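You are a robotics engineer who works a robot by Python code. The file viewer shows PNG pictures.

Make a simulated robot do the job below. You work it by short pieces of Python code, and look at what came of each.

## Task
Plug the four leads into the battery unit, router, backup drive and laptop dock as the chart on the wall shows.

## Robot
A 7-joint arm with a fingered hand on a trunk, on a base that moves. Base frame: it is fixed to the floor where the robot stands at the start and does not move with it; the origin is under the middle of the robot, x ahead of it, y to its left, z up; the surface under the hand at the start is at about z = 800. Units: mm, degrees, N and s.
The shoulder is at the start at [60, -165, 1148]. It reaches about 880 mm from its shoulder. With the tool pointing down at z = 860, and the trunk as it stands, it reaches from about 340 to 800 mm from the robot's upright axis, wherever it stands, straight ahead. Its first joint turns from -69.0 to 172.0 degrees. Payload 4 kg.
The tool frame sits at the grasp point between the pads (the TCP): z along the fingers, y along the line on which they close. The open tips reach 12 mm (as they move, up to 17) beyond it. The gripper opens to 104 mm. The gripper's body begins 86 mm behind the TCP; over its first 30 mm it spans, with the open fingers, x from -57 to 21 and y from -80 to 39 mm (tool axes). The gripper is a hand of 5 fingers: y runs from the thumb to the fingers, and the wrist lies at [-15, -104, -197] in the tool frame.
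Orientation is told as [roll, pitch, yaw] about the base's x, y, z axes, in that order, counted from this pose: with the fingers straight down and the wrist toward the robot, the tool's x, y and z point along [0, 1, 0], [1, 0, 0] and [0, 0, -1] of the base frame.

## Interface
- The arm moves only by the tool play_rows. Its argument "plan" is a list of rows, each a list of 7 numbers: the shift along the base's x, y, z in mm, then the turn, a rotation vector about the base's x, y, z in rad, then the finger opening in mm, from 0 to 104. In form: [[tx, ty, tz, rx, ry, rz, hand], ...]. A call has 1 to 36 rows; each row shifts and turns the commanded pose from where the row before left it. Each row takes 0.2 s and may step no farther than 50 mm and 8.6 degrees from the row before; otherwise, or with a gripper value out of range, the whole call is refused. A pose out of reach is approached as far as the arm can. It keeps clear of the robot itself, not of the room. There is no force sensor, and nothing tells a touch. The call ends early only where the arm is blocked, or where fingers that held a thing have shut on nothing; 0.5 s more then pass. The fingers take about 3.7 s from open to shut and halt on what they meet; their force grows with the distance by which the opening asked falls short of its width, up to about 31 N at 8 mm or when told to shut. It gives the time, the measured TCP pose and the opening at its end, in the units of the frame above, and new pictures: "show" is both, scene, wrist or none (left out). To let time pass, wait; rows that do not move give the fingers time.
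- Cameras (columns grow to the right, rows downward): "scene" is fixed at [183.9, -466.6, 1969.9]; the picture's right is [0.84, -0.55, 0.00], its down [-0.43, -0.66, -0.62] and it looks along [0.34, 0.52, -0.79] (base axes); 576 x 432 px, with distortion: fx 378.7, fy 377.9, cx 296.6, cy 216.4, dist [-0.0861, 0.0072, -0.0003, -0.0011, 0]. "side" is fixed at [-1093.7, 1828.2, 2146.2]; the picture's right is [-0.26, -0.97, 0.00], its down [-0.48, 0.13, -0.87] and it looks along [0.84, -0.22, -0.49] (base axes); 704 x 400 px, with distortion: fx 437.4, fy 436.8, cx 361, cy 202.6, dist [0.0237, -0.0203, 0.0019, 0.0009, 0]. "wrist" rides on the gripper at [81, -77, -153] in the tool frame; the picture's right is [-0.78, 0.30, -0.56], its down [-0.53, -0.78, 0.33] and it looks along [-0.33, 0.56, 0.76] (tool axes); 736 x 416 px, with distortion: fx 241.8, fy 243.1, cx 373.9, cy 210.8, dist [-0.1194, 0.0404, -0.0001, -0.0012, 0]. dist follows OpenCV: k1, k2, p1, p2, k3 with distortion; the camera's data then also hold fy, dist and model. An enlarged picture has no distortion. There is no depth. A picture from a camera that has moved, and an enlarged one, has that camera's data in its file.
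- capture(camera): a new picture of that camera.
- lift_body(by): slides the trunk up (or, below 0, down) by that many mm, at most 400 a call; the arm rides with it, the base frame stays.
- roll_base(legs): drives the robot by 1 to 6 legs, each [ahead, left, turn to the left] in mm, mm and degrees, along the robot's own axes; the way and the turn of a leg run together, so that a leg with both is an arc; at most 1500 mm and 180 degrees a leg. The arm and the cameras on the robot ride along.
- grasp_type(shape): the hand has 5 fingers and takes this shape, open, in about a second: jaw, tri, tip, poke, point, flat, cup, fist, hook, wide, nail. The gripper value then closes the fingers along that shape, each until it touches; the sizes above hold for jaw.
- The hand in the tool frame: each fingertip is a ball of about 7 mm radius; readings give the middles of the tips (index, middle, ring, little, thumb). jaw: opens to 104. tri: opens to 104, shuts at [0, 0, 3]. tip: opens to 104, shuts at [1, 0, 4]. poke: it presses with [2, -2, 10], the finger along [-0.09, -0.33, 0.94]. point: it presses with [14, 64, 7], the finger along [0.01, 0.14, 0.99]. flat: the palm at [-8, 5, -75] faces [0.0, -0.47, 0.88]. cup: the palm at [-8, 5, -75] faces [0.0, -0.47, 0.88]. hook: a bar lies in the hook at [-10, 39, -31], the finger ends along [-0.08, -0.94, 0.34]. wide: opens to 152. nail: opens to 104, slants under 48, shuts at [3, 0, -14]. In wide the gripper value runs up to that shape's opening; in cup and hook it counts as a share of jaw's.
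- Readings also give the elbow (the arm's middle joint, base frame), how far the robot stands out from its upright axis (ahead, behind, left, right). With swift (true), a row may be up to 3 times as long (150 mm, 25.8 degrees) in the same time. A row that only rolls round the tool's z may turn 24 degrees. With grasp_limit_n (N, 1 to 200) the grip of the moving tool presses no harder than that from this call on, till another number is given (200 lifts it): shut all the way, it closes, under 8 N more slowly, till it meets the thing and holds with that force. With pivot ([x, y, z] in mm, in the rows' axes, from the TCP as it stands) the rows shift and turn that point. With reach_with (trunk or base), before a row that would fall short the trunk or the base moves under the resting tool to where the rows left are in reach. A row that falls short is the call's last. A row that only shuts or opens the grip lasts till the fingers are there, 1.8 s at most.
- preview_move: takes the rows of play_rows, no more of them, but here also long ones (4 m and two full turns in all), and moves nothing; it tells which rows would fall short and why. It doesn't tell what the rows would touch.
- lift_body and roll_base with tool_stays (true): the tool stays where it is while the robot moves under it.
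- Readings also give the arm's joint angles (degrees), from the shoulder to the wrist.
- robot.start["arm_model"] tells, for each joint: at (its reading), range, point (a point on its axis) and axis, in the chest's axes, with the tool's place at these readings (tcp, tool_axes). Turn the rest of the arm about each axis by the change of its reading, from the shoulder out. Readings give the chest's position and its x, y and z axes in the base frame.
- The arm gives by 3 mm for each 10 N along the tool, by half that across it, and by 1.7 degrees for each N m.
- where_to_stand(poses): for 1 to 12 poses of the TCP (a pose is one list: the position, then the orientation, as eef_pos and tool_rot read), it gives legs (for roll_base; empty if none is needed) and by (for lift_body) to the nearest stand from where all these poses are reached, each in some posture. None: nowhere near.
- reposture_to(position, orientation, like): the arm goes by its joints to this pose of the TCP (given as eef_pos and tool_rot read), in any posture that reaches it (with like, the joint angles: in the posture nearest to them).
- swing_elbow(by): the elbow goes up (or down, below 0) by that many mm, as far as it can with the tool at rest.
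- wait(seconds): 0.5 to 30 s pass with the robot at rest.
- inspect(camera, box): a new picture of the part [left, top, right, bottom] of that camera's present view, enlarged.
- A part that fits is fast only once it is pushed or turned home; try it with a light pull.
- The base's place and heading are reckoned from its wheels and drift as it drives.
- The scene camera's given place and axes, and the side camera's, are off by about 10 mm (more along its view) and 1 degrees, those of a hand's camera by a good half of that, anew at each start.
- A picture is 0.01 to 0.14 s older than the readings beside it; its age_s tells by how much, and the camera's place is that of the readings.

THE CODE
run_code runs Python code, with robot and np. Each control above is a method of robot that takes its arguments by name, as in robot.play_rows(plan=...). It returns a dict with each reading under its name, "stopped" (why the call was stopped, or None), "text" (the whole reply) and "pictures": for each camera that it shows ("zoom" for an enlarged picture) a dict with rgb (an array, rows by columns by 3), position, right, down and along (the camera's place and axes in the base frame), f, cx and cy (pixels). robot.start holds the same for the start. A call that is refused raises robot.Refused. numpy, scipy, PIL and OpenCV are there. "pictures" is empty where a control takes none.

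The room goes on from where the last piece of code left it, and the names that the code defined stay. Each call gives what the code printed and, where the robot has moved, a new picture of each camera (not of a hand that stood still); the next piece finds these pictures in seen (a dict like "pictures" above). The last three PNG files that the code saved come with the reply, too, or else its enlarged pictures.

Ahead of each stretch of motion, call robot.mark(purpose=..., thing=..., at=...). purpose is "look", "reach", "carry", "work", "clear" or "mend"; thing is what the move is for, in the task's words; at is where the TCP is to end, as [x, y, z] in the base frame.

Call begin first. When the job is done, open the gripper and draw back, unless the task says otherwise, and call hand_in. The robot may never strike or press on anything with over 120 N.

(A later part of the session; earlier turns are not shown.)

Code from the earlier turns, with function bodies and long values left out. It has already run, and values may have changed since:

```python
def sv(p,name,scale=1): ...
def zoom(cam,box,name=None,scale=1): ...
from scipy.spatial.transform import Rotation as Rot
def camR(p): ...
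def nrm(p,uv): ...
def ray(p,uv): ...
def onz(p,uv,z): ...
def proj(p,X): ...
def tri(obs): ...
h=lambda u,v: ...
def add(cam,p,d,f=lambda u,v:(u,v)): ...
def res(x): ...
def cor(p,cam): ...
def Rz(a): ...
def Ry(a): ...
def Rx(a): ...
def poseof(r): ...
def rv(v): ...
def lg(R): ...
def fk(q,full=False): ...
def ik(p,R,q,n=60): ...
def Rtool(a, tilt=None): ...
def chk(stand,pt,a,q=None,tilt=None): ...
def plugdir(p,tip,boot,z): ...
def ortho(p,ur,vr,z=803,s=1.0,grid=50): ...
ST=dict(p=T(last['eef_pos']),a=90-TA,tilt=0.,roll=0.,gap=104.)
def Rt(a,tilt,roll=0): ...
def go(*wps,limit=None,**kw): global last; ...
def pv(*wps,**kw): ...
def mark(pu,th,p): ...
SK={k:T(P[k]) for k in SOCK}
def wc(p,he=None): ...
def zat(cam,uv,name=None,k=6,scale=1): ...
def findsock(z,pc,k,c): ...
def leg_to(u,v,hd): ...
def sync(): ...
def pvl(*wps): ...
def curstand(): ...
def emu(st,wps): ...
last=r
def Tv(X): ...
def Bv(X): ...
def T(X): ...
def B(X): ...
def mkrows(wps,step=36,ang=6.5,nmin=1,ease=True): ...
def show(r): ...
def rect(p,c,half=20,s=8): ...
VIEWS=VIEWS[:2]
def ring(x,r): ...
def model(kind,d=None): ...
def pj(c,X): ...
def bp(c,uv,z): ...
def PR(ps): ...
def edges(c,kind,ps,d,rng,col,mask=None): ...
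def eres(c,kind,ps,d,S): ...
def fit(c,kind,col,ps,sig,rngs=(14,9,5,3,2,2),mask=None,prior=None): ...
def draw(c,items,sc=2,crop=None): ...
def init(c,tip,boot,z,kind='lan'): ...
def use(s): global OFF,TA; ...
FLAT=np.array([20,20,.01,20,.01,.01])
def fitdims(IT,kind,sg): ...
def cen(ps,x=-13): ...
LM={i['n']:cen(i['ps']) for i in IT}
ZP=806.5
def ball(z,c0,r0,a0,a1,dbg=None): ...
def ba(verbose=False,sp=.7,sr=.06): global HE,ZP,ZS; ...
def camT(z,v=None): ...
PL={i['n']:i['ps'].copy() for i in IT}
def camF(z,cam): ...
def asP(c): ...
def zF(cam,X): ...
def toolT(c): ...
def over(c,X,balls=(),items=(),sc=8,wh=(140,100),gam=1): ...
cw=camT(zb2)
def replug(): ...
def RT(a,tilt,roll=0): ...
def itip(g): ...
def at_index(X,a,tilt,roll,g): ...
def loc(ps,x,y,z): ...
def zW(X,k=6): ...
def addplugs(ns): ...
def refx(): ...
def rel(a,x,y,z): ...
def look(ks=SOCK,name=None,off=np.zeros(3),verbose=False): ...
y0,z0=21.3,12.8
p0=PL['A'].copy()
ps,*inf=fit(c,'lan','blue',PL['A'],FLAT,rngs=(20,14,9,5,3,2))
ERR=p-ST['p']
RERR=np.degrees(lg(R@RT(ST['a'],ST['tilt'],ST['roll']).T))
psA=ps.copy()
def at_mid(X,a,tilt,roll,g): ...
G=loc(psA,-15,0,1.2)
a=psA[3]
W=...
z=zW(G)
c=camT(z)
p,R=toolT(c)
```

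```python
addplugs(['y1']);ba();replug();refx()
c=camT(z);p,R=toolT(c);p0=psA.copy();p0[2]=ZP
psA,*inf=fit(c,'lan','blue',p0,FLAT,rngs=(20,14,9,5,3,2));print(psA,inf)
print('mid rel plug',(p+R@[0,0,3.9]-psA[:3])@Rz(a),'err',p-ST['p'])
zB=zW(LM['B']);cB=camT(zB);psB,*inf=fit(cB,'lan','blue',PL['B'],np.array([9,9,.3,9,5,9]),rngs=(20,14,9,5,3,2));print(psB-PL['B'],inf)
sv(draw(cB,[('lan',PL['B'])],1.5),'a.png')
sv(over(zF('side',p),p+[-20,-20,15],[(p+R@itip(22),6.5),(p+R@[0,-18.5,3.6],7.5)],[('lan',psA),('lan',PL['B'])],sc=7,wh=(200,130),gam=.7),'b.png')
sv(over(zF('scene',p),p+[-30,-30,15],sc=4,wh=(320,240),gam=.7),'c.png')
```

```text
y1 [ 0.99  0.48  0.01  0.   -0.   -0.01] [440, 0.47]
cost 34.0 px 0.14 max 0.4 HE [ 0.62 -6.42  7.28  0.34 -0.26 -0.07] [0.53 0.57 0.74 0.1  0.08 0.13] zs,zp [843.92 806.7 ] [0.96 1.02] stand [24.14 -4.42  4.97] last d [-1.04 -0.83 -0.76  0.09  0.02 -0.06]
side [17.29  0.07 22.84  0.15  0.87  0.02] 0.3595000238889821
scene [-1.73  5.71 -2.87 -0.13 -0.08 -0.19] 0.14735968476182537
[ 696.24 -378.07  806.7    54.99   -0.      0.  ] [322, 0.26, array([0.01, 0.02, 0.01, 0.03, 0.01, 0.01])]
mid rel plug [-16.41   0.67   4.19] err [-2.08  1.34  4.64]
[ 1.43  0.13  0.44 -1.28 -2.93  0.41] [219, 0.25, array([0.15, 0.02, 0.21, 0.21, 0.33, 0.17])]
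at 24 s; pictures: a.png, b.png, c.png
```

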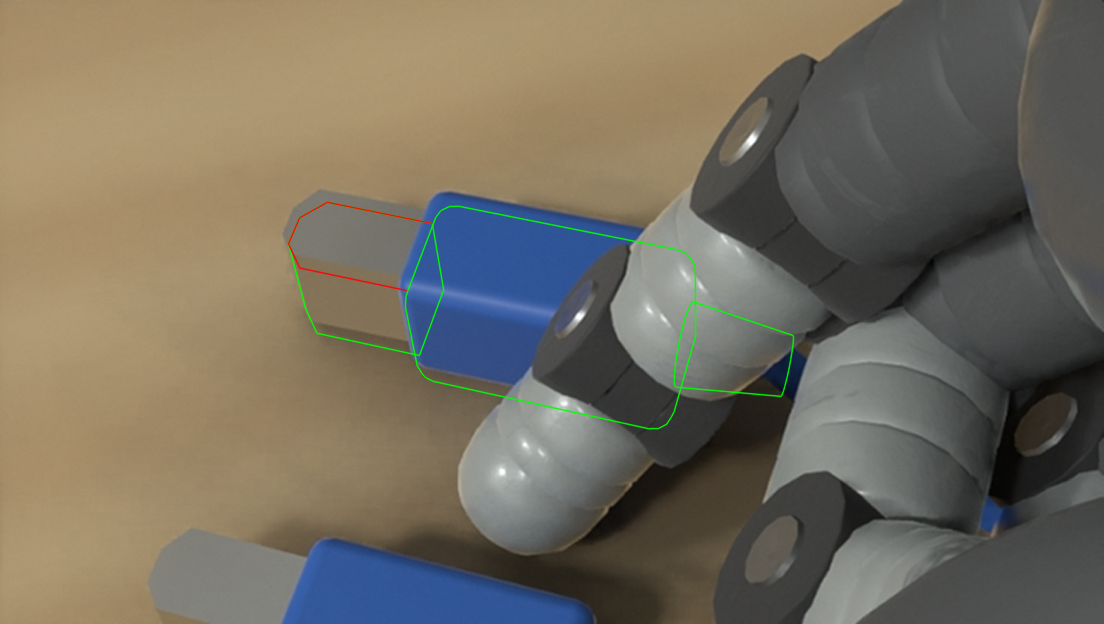

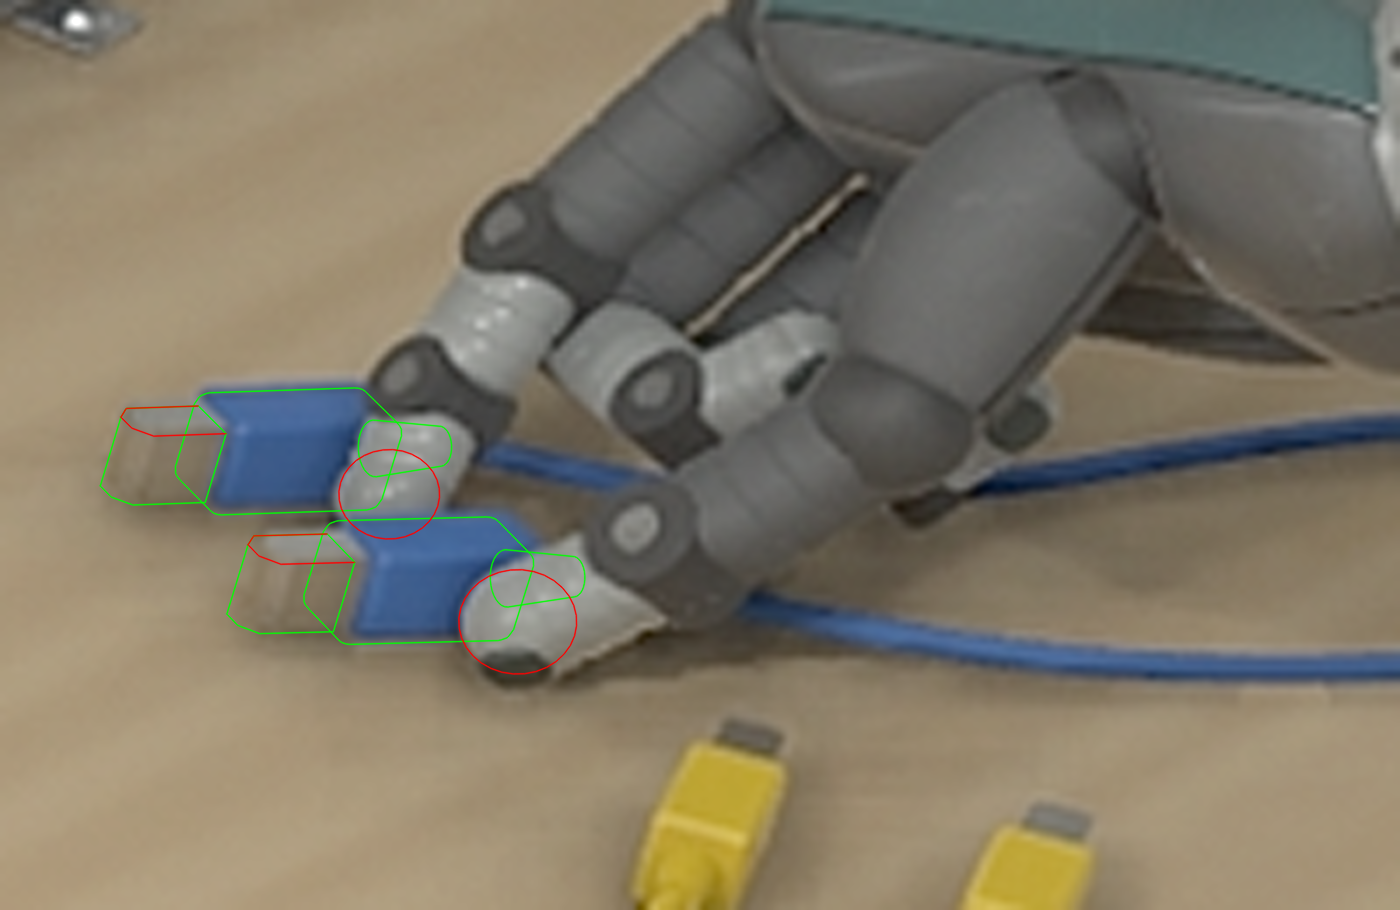

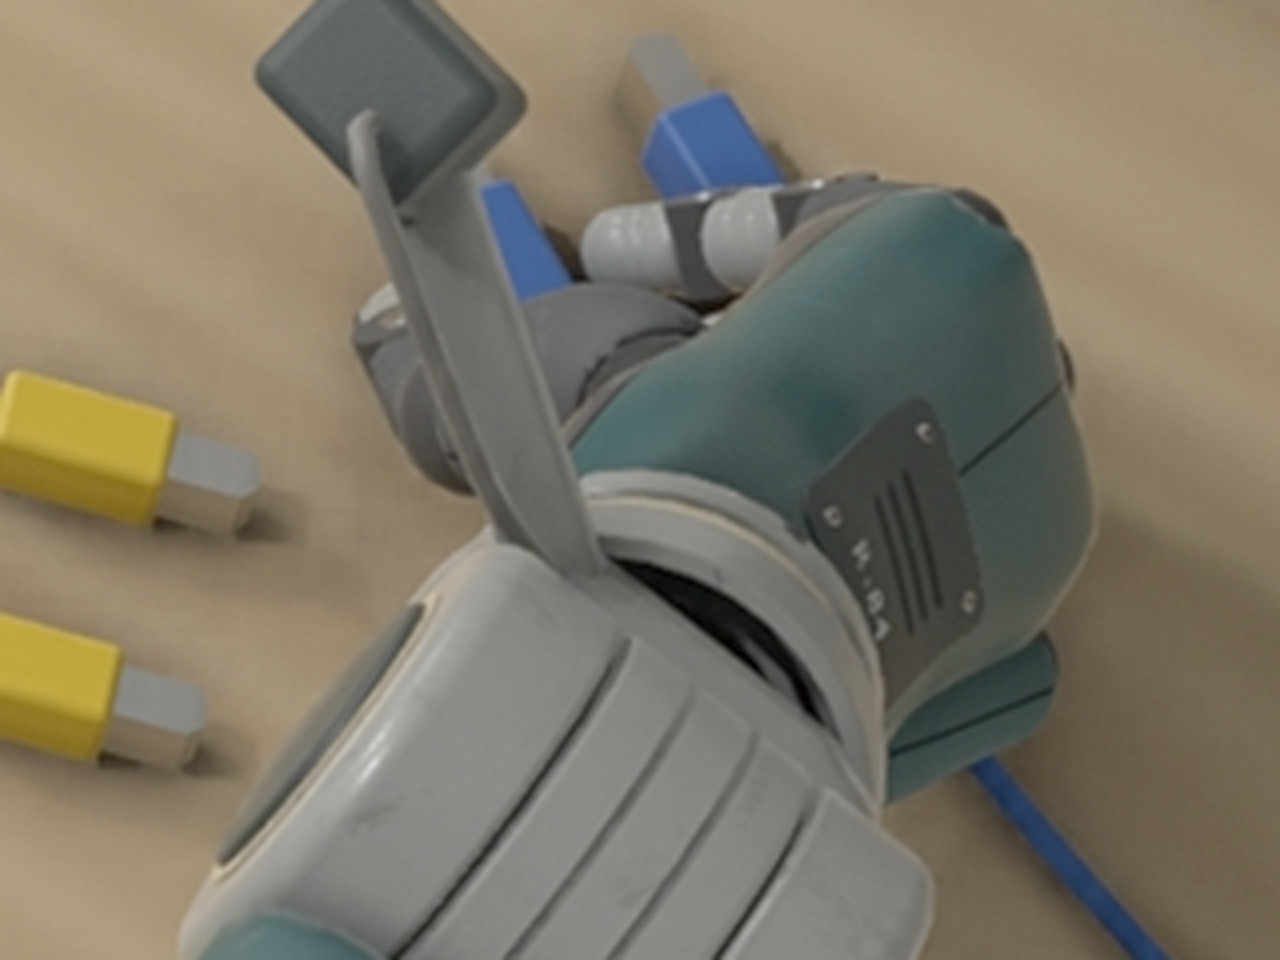

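```python
VIEWS[-1]['ob'].pop('y1',None)
def grip(g,n=1,limit=None):
    global last
    r=robot.play_rows(plan=[[0,0,0,0,0,0,g]]*n,**({} if limit is None else {'grasp_limit_n':limit}));ST['gap']=g;last=r;show(r)
    if r['stopped']: print(r['text'])
    return r
mark('reach','blue lead plug',rel(a,0,0,1.5))
r=robot.play_rows(plan=[[0,0,1.5,0,0,0,18],[0,0,0,0,0,0,0],[0,0,0,0,0,0,0]]);last=r;ST['p']=ST['p']+[0,0,1.5];ST['gap']=0;show(r);print(r['text'])
VIEWS.append(look());ba();replug()
z=zW(G);c=camT(z);p,R=toolT(c);p0=psA.copy();p0[2]=ZP
ps1,*inf=fit(c,'lan','blue',p0,np.array([9,9,9,9,9,9]),rngs=(20,14,9,5,3,2,2));print(ps1,inf)
print('mid rel plug',(p+R@[0,0,3.9]-ps1[:3])@PR(ps1),'err',p-ST['p'])
sv(draw(c,[('lan',ps1)],1.5),'a.png')
sv(over(zF('side',LM['A']),LM['A'],sc=7,wh=(140,90)),'b.png')
```

```text
t 25.0 stop None | tcpT [ 685.49 -394.15  812.1 ] err [-1.41  0.37  1.37] rerr [-0.08  0.06 -0.13] gap 14.5 
  q [-20.1, 40.7, 27.0, 91.8, 56.0, -38.2, 39.6] elbow [ 200. -412.  971.] chest z 1213.9 tips [0.6, 10.0, 3.7] [0.2, -12.1, 2.2]
t: 25.0
eef_pos: [792.8, -82.1, 812.1]
tool_rot: [39.9, 0.0, -10.8]
finger_gap: 14.5
shape: tip
fingertips: [[0.6, 10.0, 3.7], [-8.0, -3.0, -55.1], [-23.8, -6.9, -63.6], [-36.4, -6.3, -68.1], [0.2, -12.1, 2.2]]
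joint angles: [-20.1, 40.7, 27.0, 91.8, 56.0, -38.2, 39.6]
elbow: [357.4, -296.9, 970.6]
joints allow a turn about the tool's z of: [170.0, -10.0]
trunk travel left (down, up): [-709.0, 201.0]
robot x, y, heading: [112.6, 20.8, 39.2]
stands out: [484.0, 240.0, 240.0, 590.0]
chest position: [116.3, 13.0, 1213.9]
chest axes: [[0.7726, 0.6349, -0.0006], [-0.6349, 0.7726, 0.0038], [0.0029, -0.0026, 1.0]]
out1 [-0.8  0.1]; out2 [-0.7  0. ]; rpow [-0.4 -0. ]; lan1 [-0.3  0.1]; lan2 [-0.2 -0. ]; dpow [ 0. -0.]; dlan [ 0.1 -0.1]; klan [ 0.3 -0.2]
cost 41.5 px 0.18 max 0.78 HE [ 0.57 -6.46  7.19  0.34 -0.24 -0.05] [0.53 0.57 0.73 0.1  0.08 0.12] zs,zp [844.01 806.76] [0.92 0.99] stand [24.11 -4.67  4.67] last d [-0.43  0.09 -0.06  0.02  0.01  0.02]
[ 696.95 -378.1   807.36   53.65   -0.11    1.91] [295, 0.23, array([0.06, 0.02, 0.12, 0.17, 0.42, 0.12])]
mid rel plug [-15.64   0.76   1.43] err [-1.14  2.17  1.1 ]
at 25 s; pictures: scene, wrist, side, a.png, b.png
```

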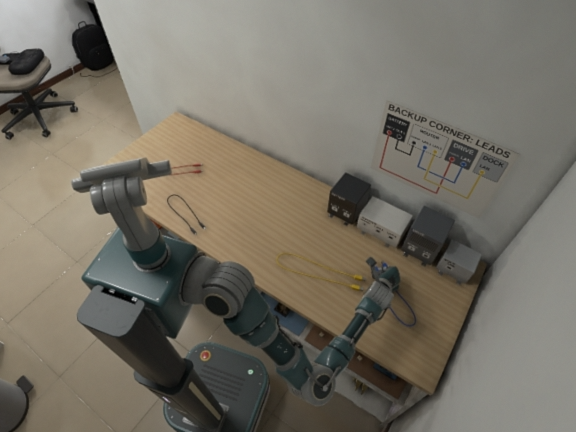

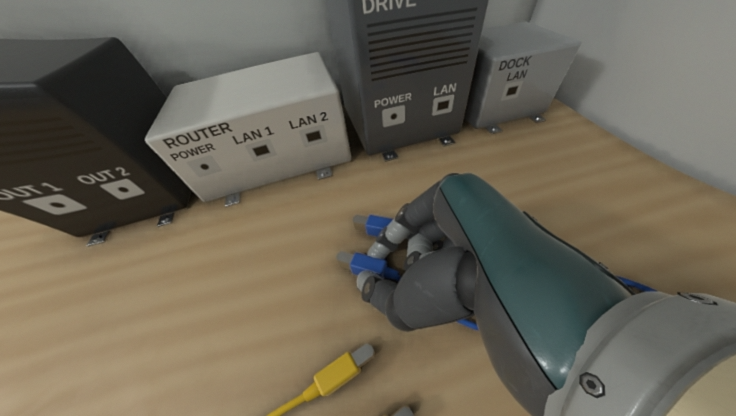

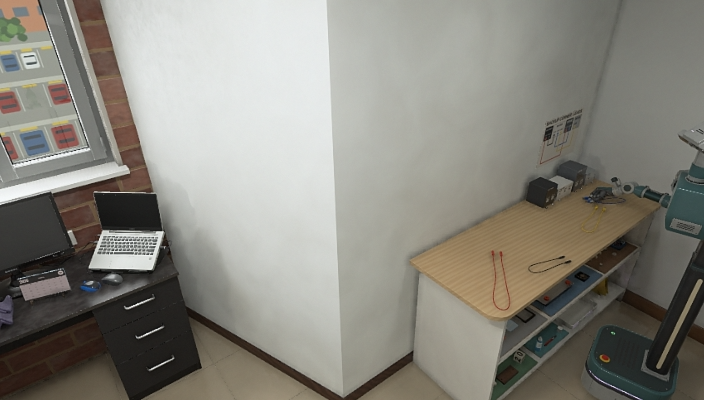

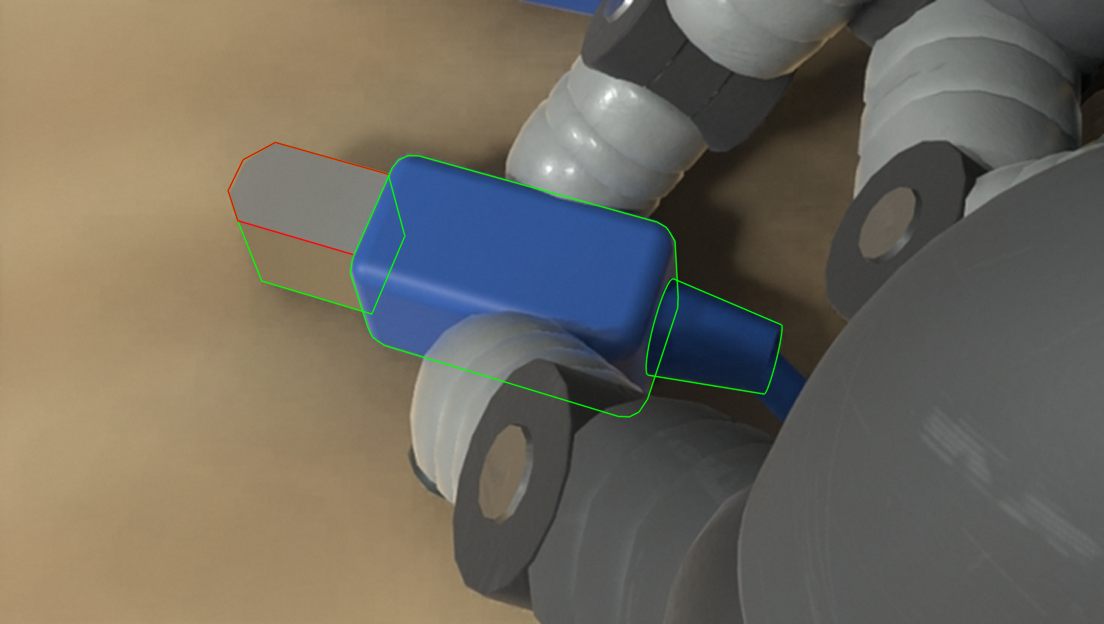

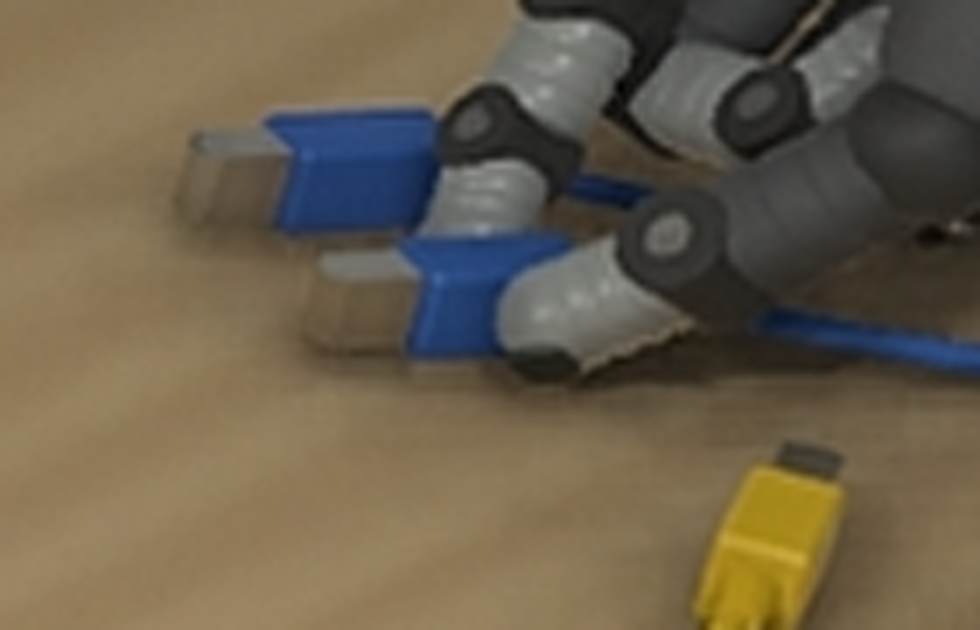

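```python
def eul(R):
    a,ro,ti=Rot.from_matrix(R@np.diag([1,-1,-1.])).as_euler('ZXY',degrees=True);return a,-ti,ro
def psof(p,R):
    y,pi,ro=Rot.from_matrix(R).as_euler('ZYX',degrees=True);return np.r_[p,y,-pi,ro]
def near(a,b): return b+(a-b+180)%360-180
def cmd_for(ps_now,ps_des):
    dR=PR(ps_des)@PR(ps_now).T;pt=ST['p']+ERR
    a,ti,ro=eul(dR@RT(ST['a'],ST['tilt'],ST['roll']))
    return dict(p=np.array(ps_des[:3])+dR@(pt-ps_now[:3])-ERR,a=near(a,ps_des[3]),tilt=ti,roll=ro)
def inhand(c,ps):
    p,R=toolT(c);return (ps[:3]-p)@R,R.T@PR(ps)
def fromhand(c,H):
    p,R=toolT(c);return psof(p+R@H[0],R@H[1])
def sock(k,d,dv=0,dz=0,roll=0): return np.r_[SK[k]+[-d,dv,dz],0,0,roll]
HOLD=inhand(c,ps1);ERR=p-ST['p']
w=cmd_for(ps1,sock('lan1',13+12))
W=[dict(p=ST['p']+[2,3,24]),dict(p=w['p']+[-22,-12,0],a=8),w]
pv(*W);mark('carry','blue lead plug to router LAN 1',w['p']);go(*W,step=22,ang=6)
def meas(kind,col,k=None,name='a.png',full=True,sig=np.array([3,3,3,6,6,6.]),rngs=(20,14,9,5,3,2,2)):
    global HOLD,ERR,PS,cw
    VIEWS.append(look())
    if full: ba();replug()
    else: locv()
    p0=robot.capture(camera='wrist')['pictures']['wrist'];g=fromhand(camT(p0),HOLD)
    cw=camT(zW(cen(g,-3)));PS,*inf=fit(cw,kind,col,g,sig,rngs=rngs);p,R=toolT(cw);ERR=p-ST['p']
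    print('plug',PS,inf,'\n  moved in hand',PS-g,'ERR',ERR);HOLD=inhand(cw,PS)
    if k:
        Ln=model(kind)[1][:,0].max();print('  tip-socket',cen(PS,Ln)-SK[k],'shoulder',PS[:3]-SK[k])
    if name: sv(draw(cw,[(kind,PS)],1.5),name)
    return PS
meas('lan','blue','lan1')
sv(over(zF('side',PS[:3]),PS[:3],items=[('lan',PS)],sc=7,wh=(140,90)),'b.png')
```

```text
11 rows: every row is in reach
fingertips at the last pose, as now bent (base frame): [[852.0, 12.0, 847.0], [806.0, 6.0, 886.0], [789.0, 1.0, 881.0], [777.0, -4.0, 877.0], [843.0, 32.0, 847.0]]
t 28.1 stop None | tcpT [ 775.01 -321.5   847.3 ] err [-1.97  2.89 -0.02] rerr [-0.29  0.15  0.01] gap 12.3 
  q [14.1, 12.6, 13.9, 93.3, -31.9, -73.7, 101.9] elbow [ 322. -219.  897.] chest z 1214.0 tips [0.9, 11.4, 3.3] [1.5, -11.9, 1.8]
rpow [-1.8  1.4]; lan1 [-1.3  1.4]; lan2 [-0.8  1.2]; dpow [-0.4  1.2]; dlan [-0.2  1.1]; klan [0.3 1.1]
cost 45.2 px 0.18 max 0.78 HE [ 0.86 -6.49  6.83  0.32 -0.22  0.  ] [0.48 0.47 0.68 0.07 0.07 0.11] zs,zp [844.36 807.13] [0.81 0.89] stand [24.04 -4.88  4.23] last d [-0.51  1.13  0.26  0.02  0.01  0.03]
plug [ 794.04 -321.29  843.14    3.61    0.25   -1.03] [280, 0.23, array([0.04, 0.05, 0.13, 0.1 , 0.24, 0.17])] 
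  moved in hand [-0.36  0.24 -1.23  3.43  0.52 -0.58] ERR [-0.94  3.05  1.54]
  tip-socket [-12.02   2.53  -1.15] shoulder [-24.95   1.71  -1.21]
at 28 s; pictures: scene, wrist, side, a.png, b.png
```

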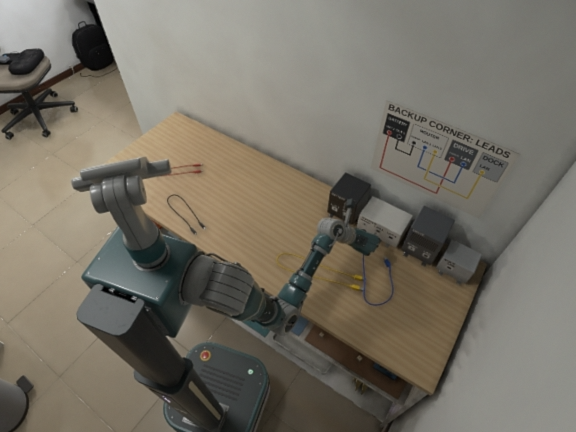

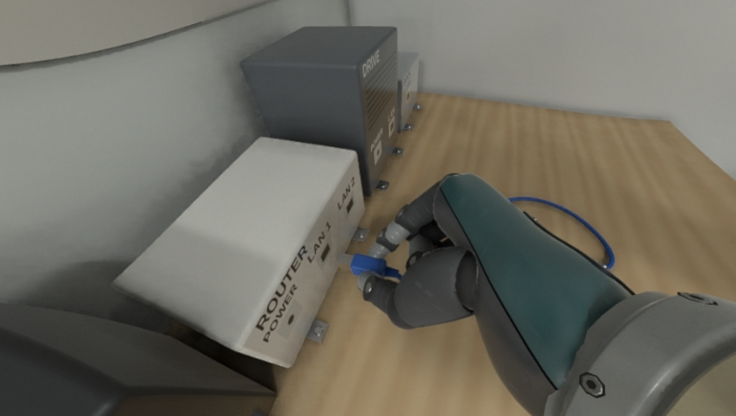

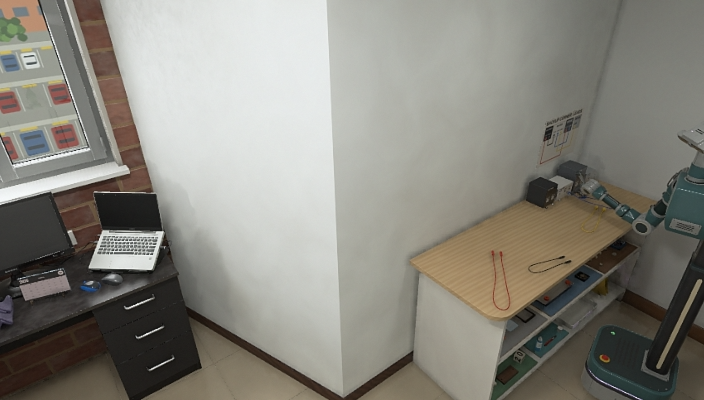

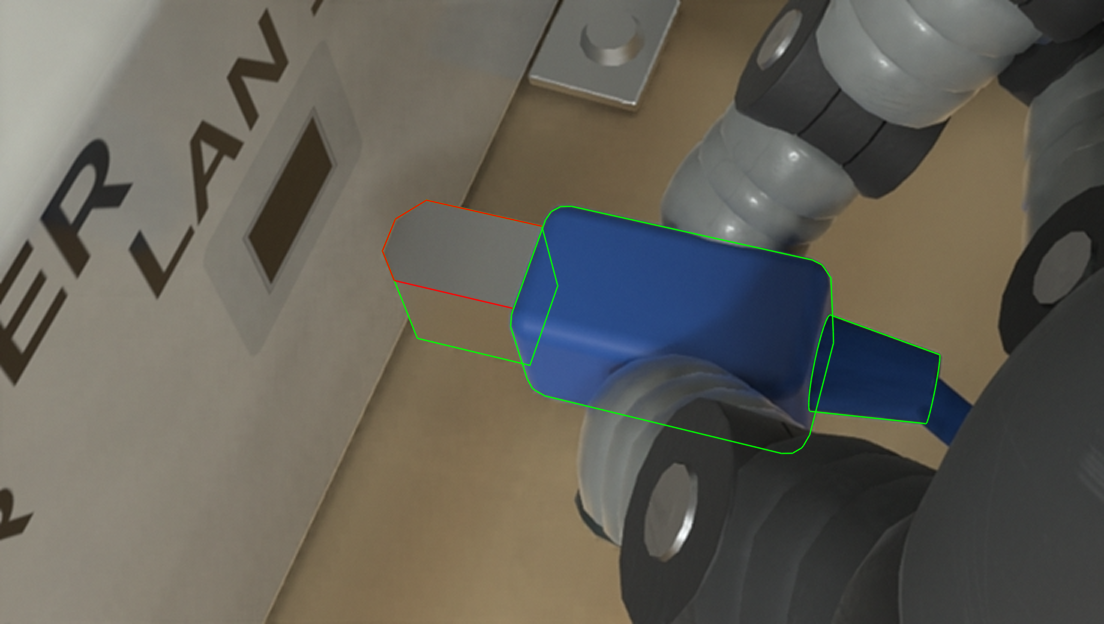

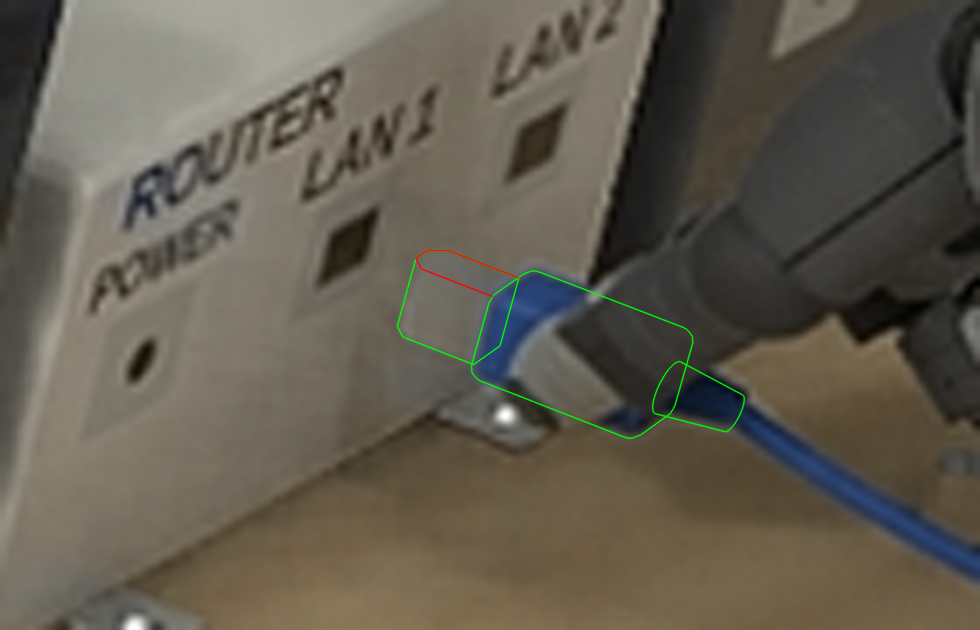

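```python
W=[cmd_for(PS,sock('lan1',13+4)),cmd_for(PS,sock('lan1',13-4))]
mark('work','blue lead plug into router LAN 1',W[-1]['p']);go(*W,step=3.5)
meas('lan','blue','lan1',rngs=(28,20,14,9,5,3,2,2))
sv(over(zF('side',PS[:3]),PS[:3],items=[('lan',PS)],sc=7,wh=(140,90)),'b.png')
```

```text
t 29.9 stop None | tcpT [ 789.43 -322.22  848.7 ] err [-3.81  2.29  0.07] rerr [-0.1   0.37 -0.1 ] gap 12.3 
  q [18.4, 11.8, 14.0, 88.7, -34.3, -75.3, 104.1] elbow [ 348. -206.  905.] chest z 1212.7 tips [0.5, 10.5, 3.0] [0.3, -11.1, 2.1]
rpow [-1.1 -1.3]; lan1 -; lan2 [-2.6 -1.8]; dpow [-4.1 -2.2]; dlan [-4.9 -2.3]; klan [-6.7 -2.8]
cost 48.3 px 0.18 max 0.78 HE [ 0.95 -6.17  6.6   0.37 -0.24  0.03] [0.46 0.45 0.66 0.05 0.06 0.11] zs,zp [844.82 807.42] [0.78 0.85] stand [24.01 -4.63  3.89] last d [ 0.41  0.74 -0.44 -0.05 -0.01  0.03]
plug [ 806.87 -323.95  844.23    0.86   -2.09   -0.08] [251, 0.24, array([0.04, 0.06, 0.14, 0.14, 0.33, 0.16])] 
  moved in hand [-1.12  0.49 -0.51  0.93 -2.   -0.32] ERR [-3.31  1.6   1.97]
  tip-socket [ 0.82 -0.75 -1.06] shoulder [-12.12  -0.95  -0.59]
at 30 s; pictures: scene, wrist, side, a.png, b.png
```

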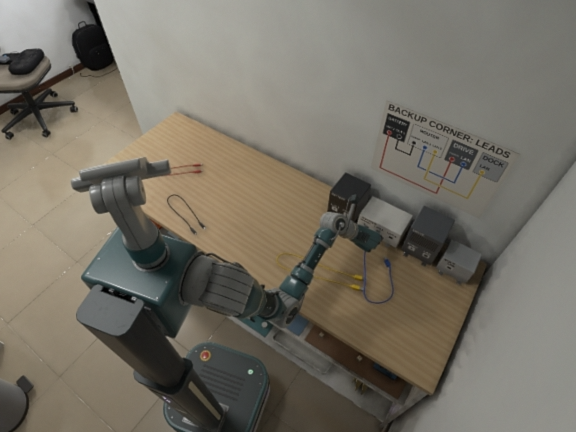

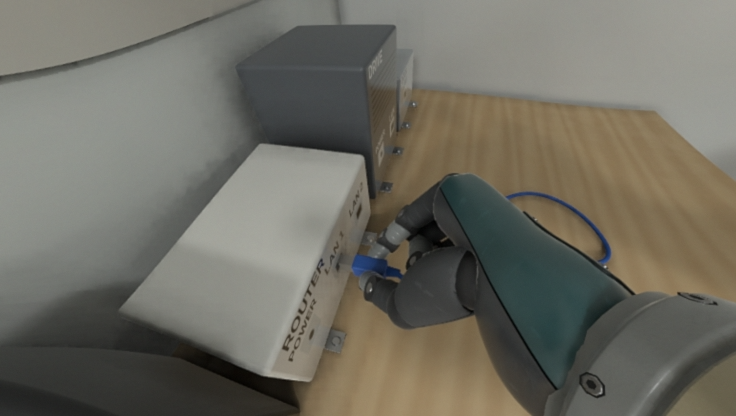

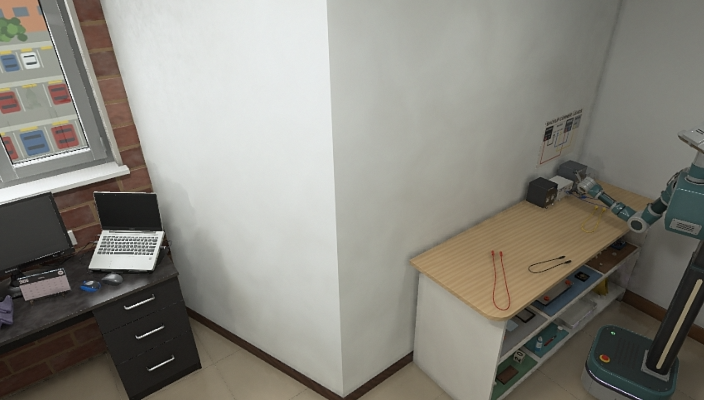

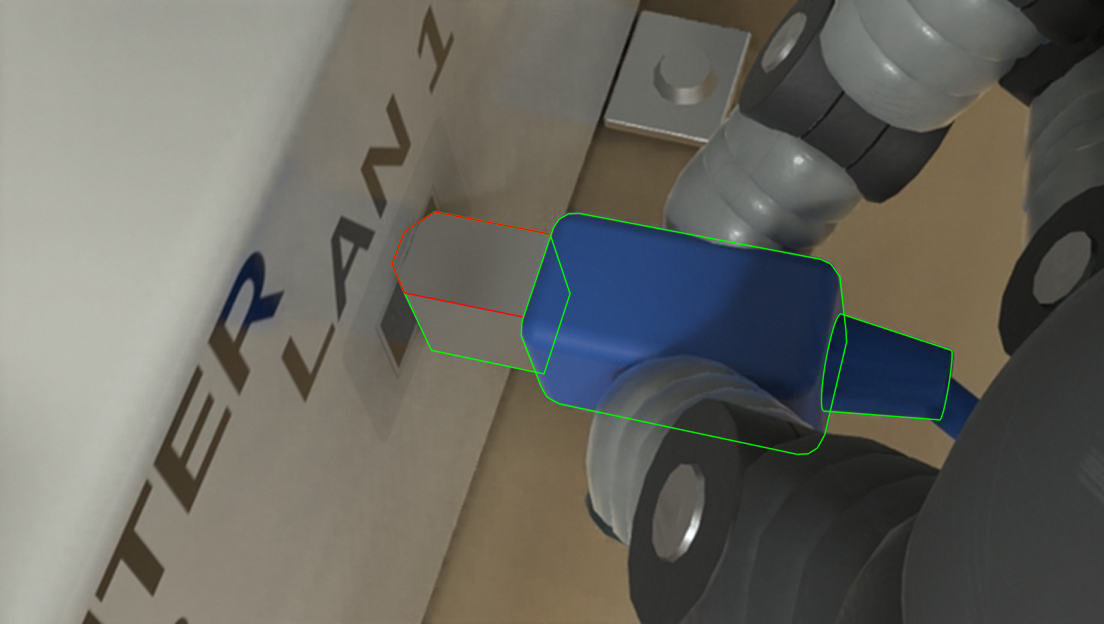

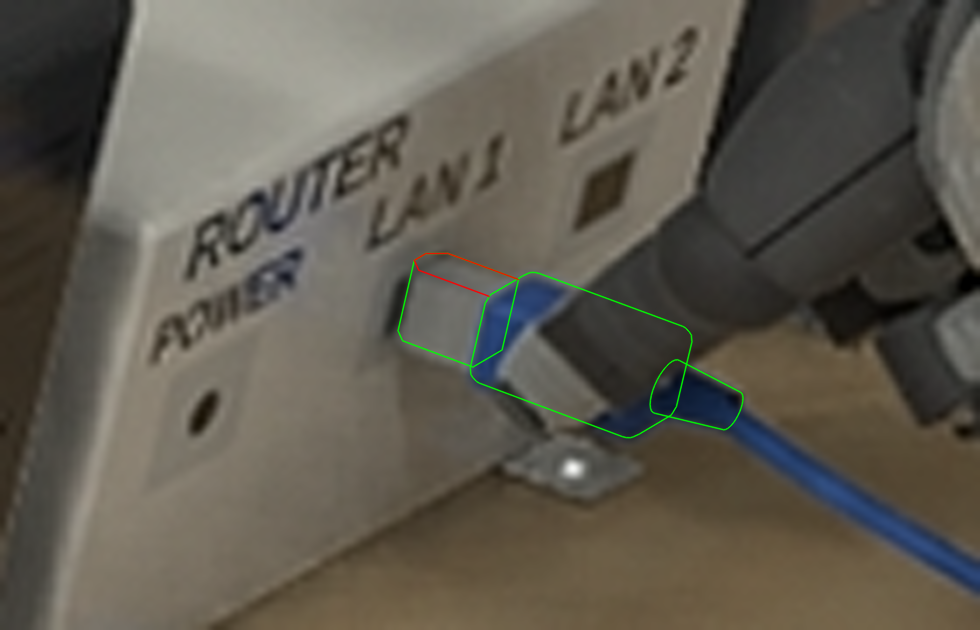

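```python
# unloaded estimate of the plug pose
pu=PS.copy();pu[:3]+=[3.2,0,0];pu[4]=-1.5
w=cmd_for(pu,sock('lan1',13+1.5))
mark('mend','blue lead plug into router LAN 1',w['p']);go(w,step=3.5,nmin=2)
meas('lan','blue','lan1')
sv(over(zF('side',PS[:3]),PS[:3],items=[('lan',PS)],sc=7,wh=(140,90)),'b.png')
```

```text
t 30.8 stop None | tcpT [ 786.64 -320.25  849.1 ] err [-1.26  3.01  0.4 ] rerr [-0.16 -0.03 -0.4 ] gap 10.1 
  q [16.8, 12.7, 12.4, 89.8, -34.3, -75.6, 107.9] elbow [ 341. -216.  902.] chest z 1214.1 tips [0.5, 10.5, 3.0] [1.8, -11.6, 1.6]
rpow [-1.6 -3.5]; lan1 -; lan2 [-4.4 -3.6]; dpow [-6.4 -3.4]; dlan [-7.5 -3.2]; klan [-9.1 -3.1]
cost 53.2 px 0.18 max 0.78 HE [ 0.89 -5.95  6.36  0.38 -0.25  0.02] [0.45 0.43 0.65 0.05 0.06 0.11] zs,zp [845.25 807.86] [0.76 0.83] stand [24.02 -4.04  3.93] last d [ 1.2   0.83 -0.71  0.01 -0.02 -0.02]
plug [ 804.34 -323.75  844.77   -2.09   -0.45    1.83] [239, 0.24, array([0.04, 0.05, 0.12, 0.18, 0.42, 0.16])] 
  moved in hand [ 0.69 -0.13  0.5  -1.95 -0.3   1.9 ] ERR [-1.54  1.06  1.38]
  tip-socket [-1.7  -1.23 -0.57] shoulder [-14.64  -0.75  -0.46]
at 31 s; pictures: scene, wrist, side, a.png, b.png
```

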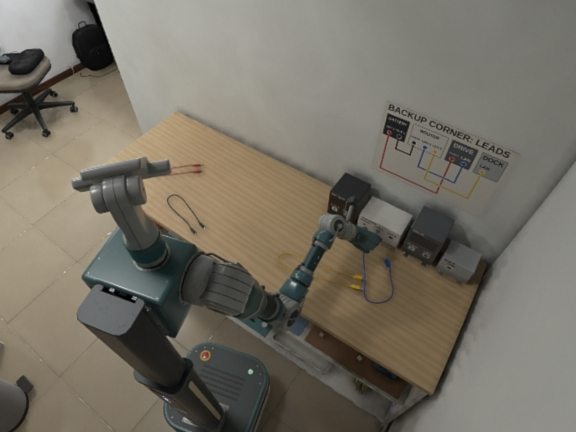

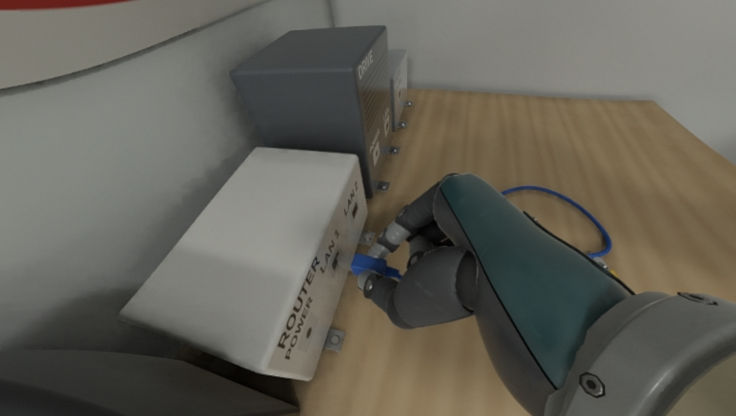

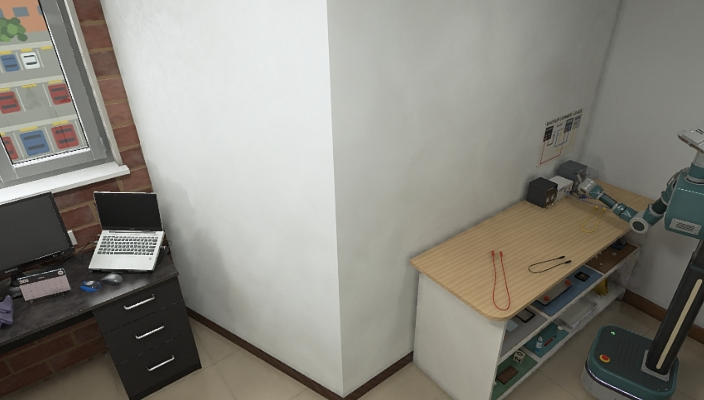

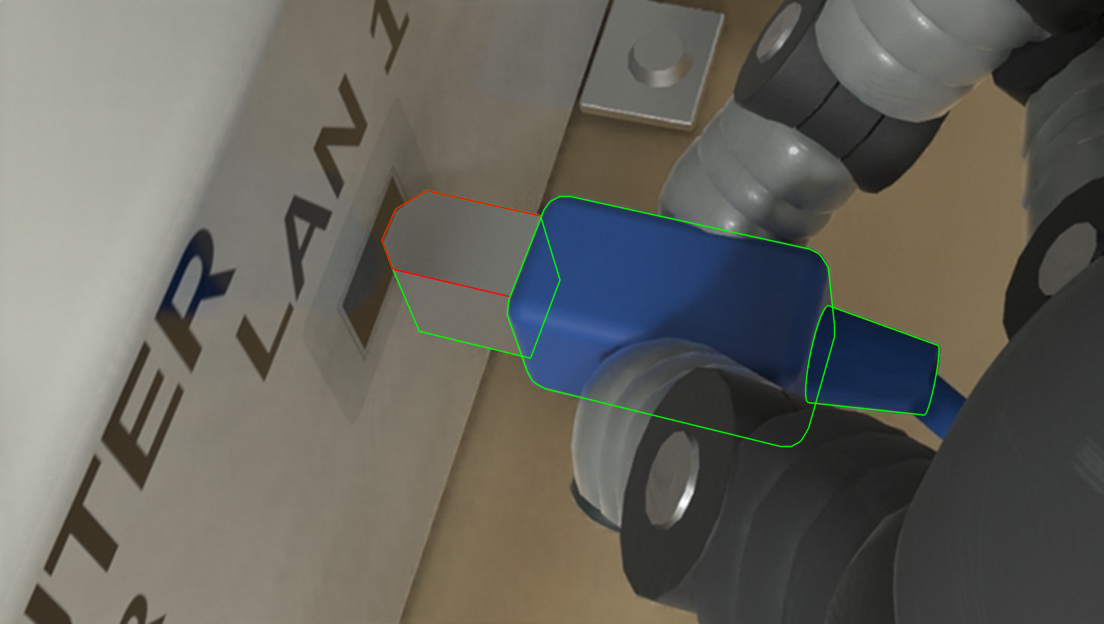

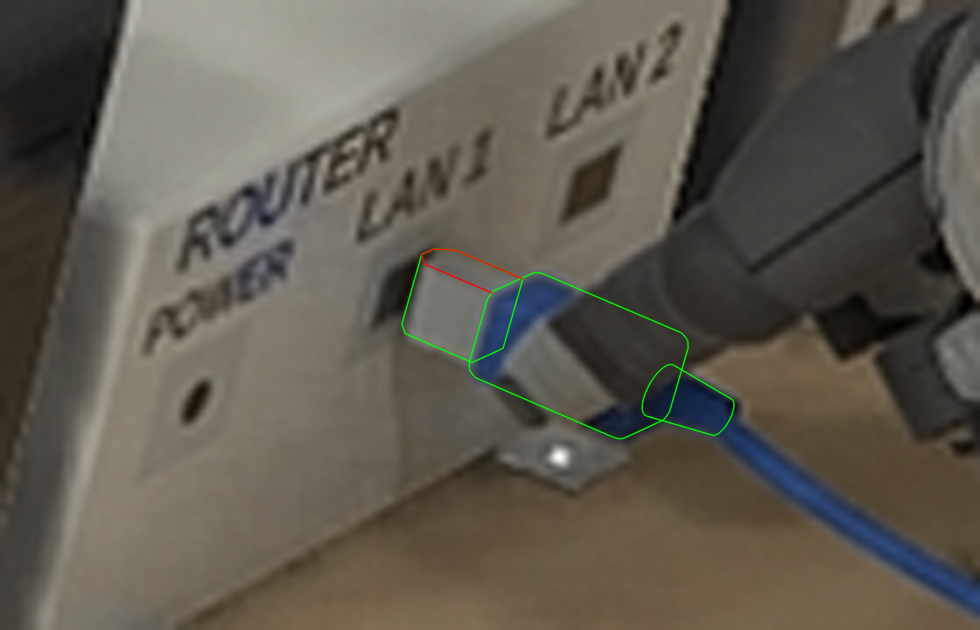

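```python
def aim(k,d,dv=0,dz=0,f=0.,roll=0,kind='lan'):
    # put the nose tip at depth d (negative: in front); f = share of the angle error to take out
    Ln=model(kind)[1][:,0].max();des=PS.copy();des[3:]=PS[3:]+f*(np.array([0,0,roll])-PS[3:]);des[:3]=SK[k]+[d,dv,dz]-PR(des)[:,0]*Ln
    return cmd_for(PS,des)
W=[aim('lan1',-1.5,f=.5),aim('lan1',-0.5,f=.5),aim('lan1',3.5,f=.5)]
mark('work','blue lead plug into router LAN 1',W[-1]['p']);go(*W,step=1.5)
meas('lan','blue','lan1');refx()
sv(over(zF('side',PS[:3]),PS[:3],items=[('lan',PS)],sc=10,wh=(100,70)),'b.png')
```

```text
t 32.5 stop None | tcpT [ 790.69 -320.58  847.7 ] err [-2.92  2.01 -1.44] rerr [-0.34  0.31 -0.36] gap 11.7 
  q [17.0, 13.0, 11.8, 89.1, -34.7, -74.7, 107.6] elbow [ 340. -218.  904.] chest z 1213.7 tips [0.5, 10.5, 3.0] [0.5, -11.5, 2.2]
rpow [0.1 2.2]; lan1 -; lan2 [0.9 2. ]; dpow [1.6 2. ]; dlan [2.  1.9]; klan [2.2 1.6]
cost 54.5 px 0.18 max 0.77 HE [ 0.97 -5.91  6.35  0.4  -0.25  0.03] [0.45 0.42 0.65 0.05 0.06 0.11] zs,zp [845.31 807.86] [0.75 0.81] stand [24.01 -4.15  3.85] last d [-0.43  0.16 -0.62 -0.02  0.01  0.01]
plug [ 806.87 -322.55  845.27    0.28    1.99   -0.37] [267, 0.25, array([0.04, 0.06, 0.13, 0.1 , 0.22, 0.17])] 
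  moved in hand [-0.7   0.03  0.59  1.4   2.59 -1.18] ERR [-3.41  1.2   0.89]
  tip-socket [0.82 0.51 0.42] shoulder [-12.12   0.45  -0.03]
side [17.38 -4.65 20.86  0.16  0.79  0.03] 0.3762784383096348
scene [-1.64  4.32 -5.51 -0.07 -0.17 -0.15] 0.11458007926168245
at 32 s; pictures: scene, wrist, side, a.png, b.png
```

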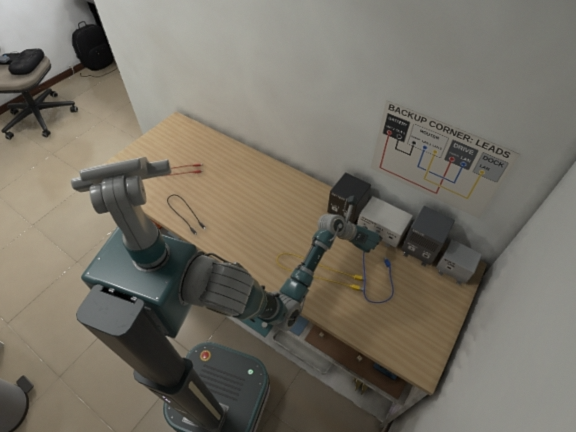

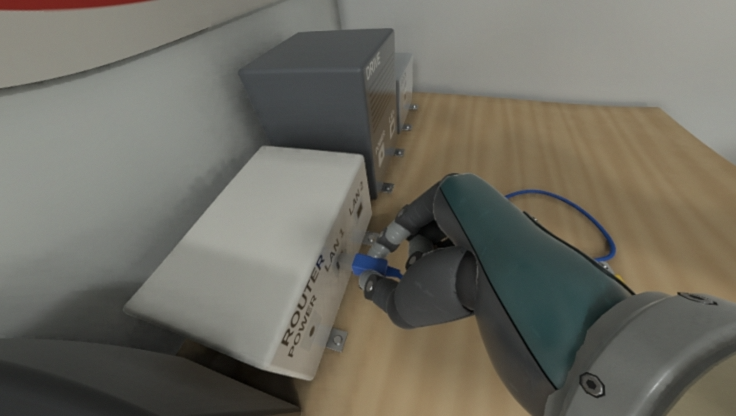

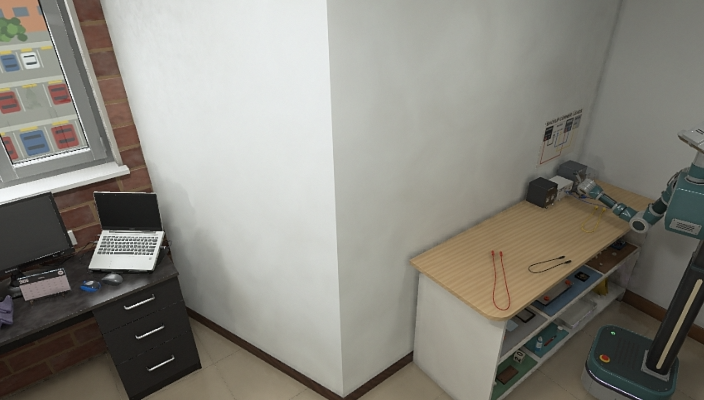

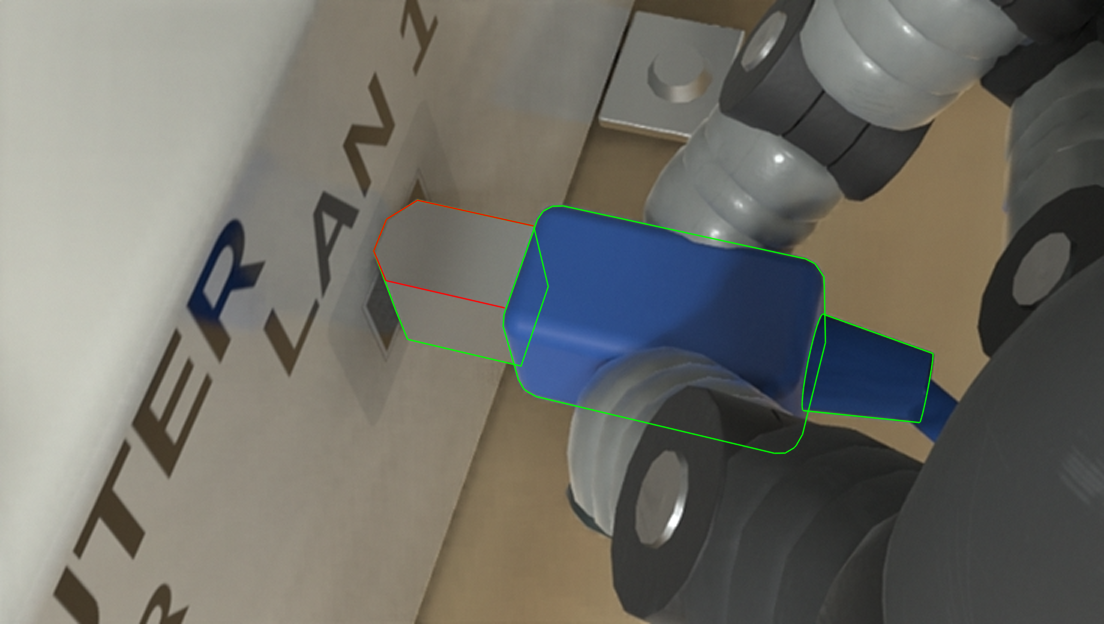

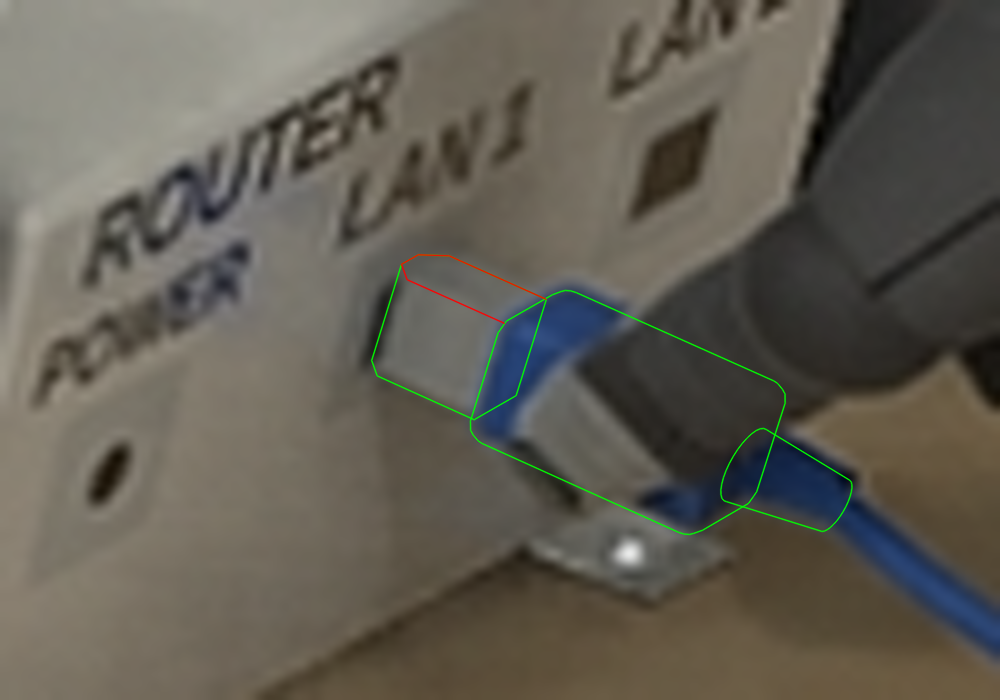

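```python
def avgz(cam,X,n=8):
    cs=[(camT(zW(X)) if cam=='wrist' else zF(cam,X)) for i in range(n)];c=cs[0];c['rgb']=np.mean([k['rgb'] for k in cs],0).round().astype('u1');return c
def stretch(im):
    lo,hi=np.percentile(im,[1,99.5]);return np.clip((im-lo)/(hi-lo)*255,0,255).astype('u1')
c=avgz('wrist',cen(PS,8));tipX=cen(PS,11)
a1=stretch(over(c,tipX,sc=5,wh=(140,170)));a2=over(c,tipX,items=[('lan',PS)],sc=5,wh=(140,170))
sv(np.hstack([a1,a2]),'a.png')
cs=avgz('side',tipX)
a1=stretch(over(cs,tipX,sc=14,wh=(50,50)));a2=over(cs,tipX,items=[('lan',PS)],sc=14,wh=(50,50))
sv(np.hstack([a1,a2]),'b.png')
for k in ['rpow','lan2']: print(k,findsock(None,asP(cs),k,SK[k])[3][0]-SK[k])
for i in range(3):
    c=camT(zW(cen(PS,-3)));print(fit(c,'lan','blue',PS+np.random.randn(6)*[.2,.2,.5,1,1,1],np.array([3,3,3,6,6,6.]),rngs=(9,5,3,2,2,2))[0])
```

```text
rpow [ 0.   -0.22  0.12]
lan2 [ 0.   -0.26  0.05]
[ 806.94 -322.62  845.17    0.28    2.02   -0.43]
[ 806.93 -322.61  845.2     0.25    1.96   -0.47]
[ 806.94 -322.63  845.16    0.26    1.97   -0.4 ]
at 32 s; pictures: a.png, b.png
```

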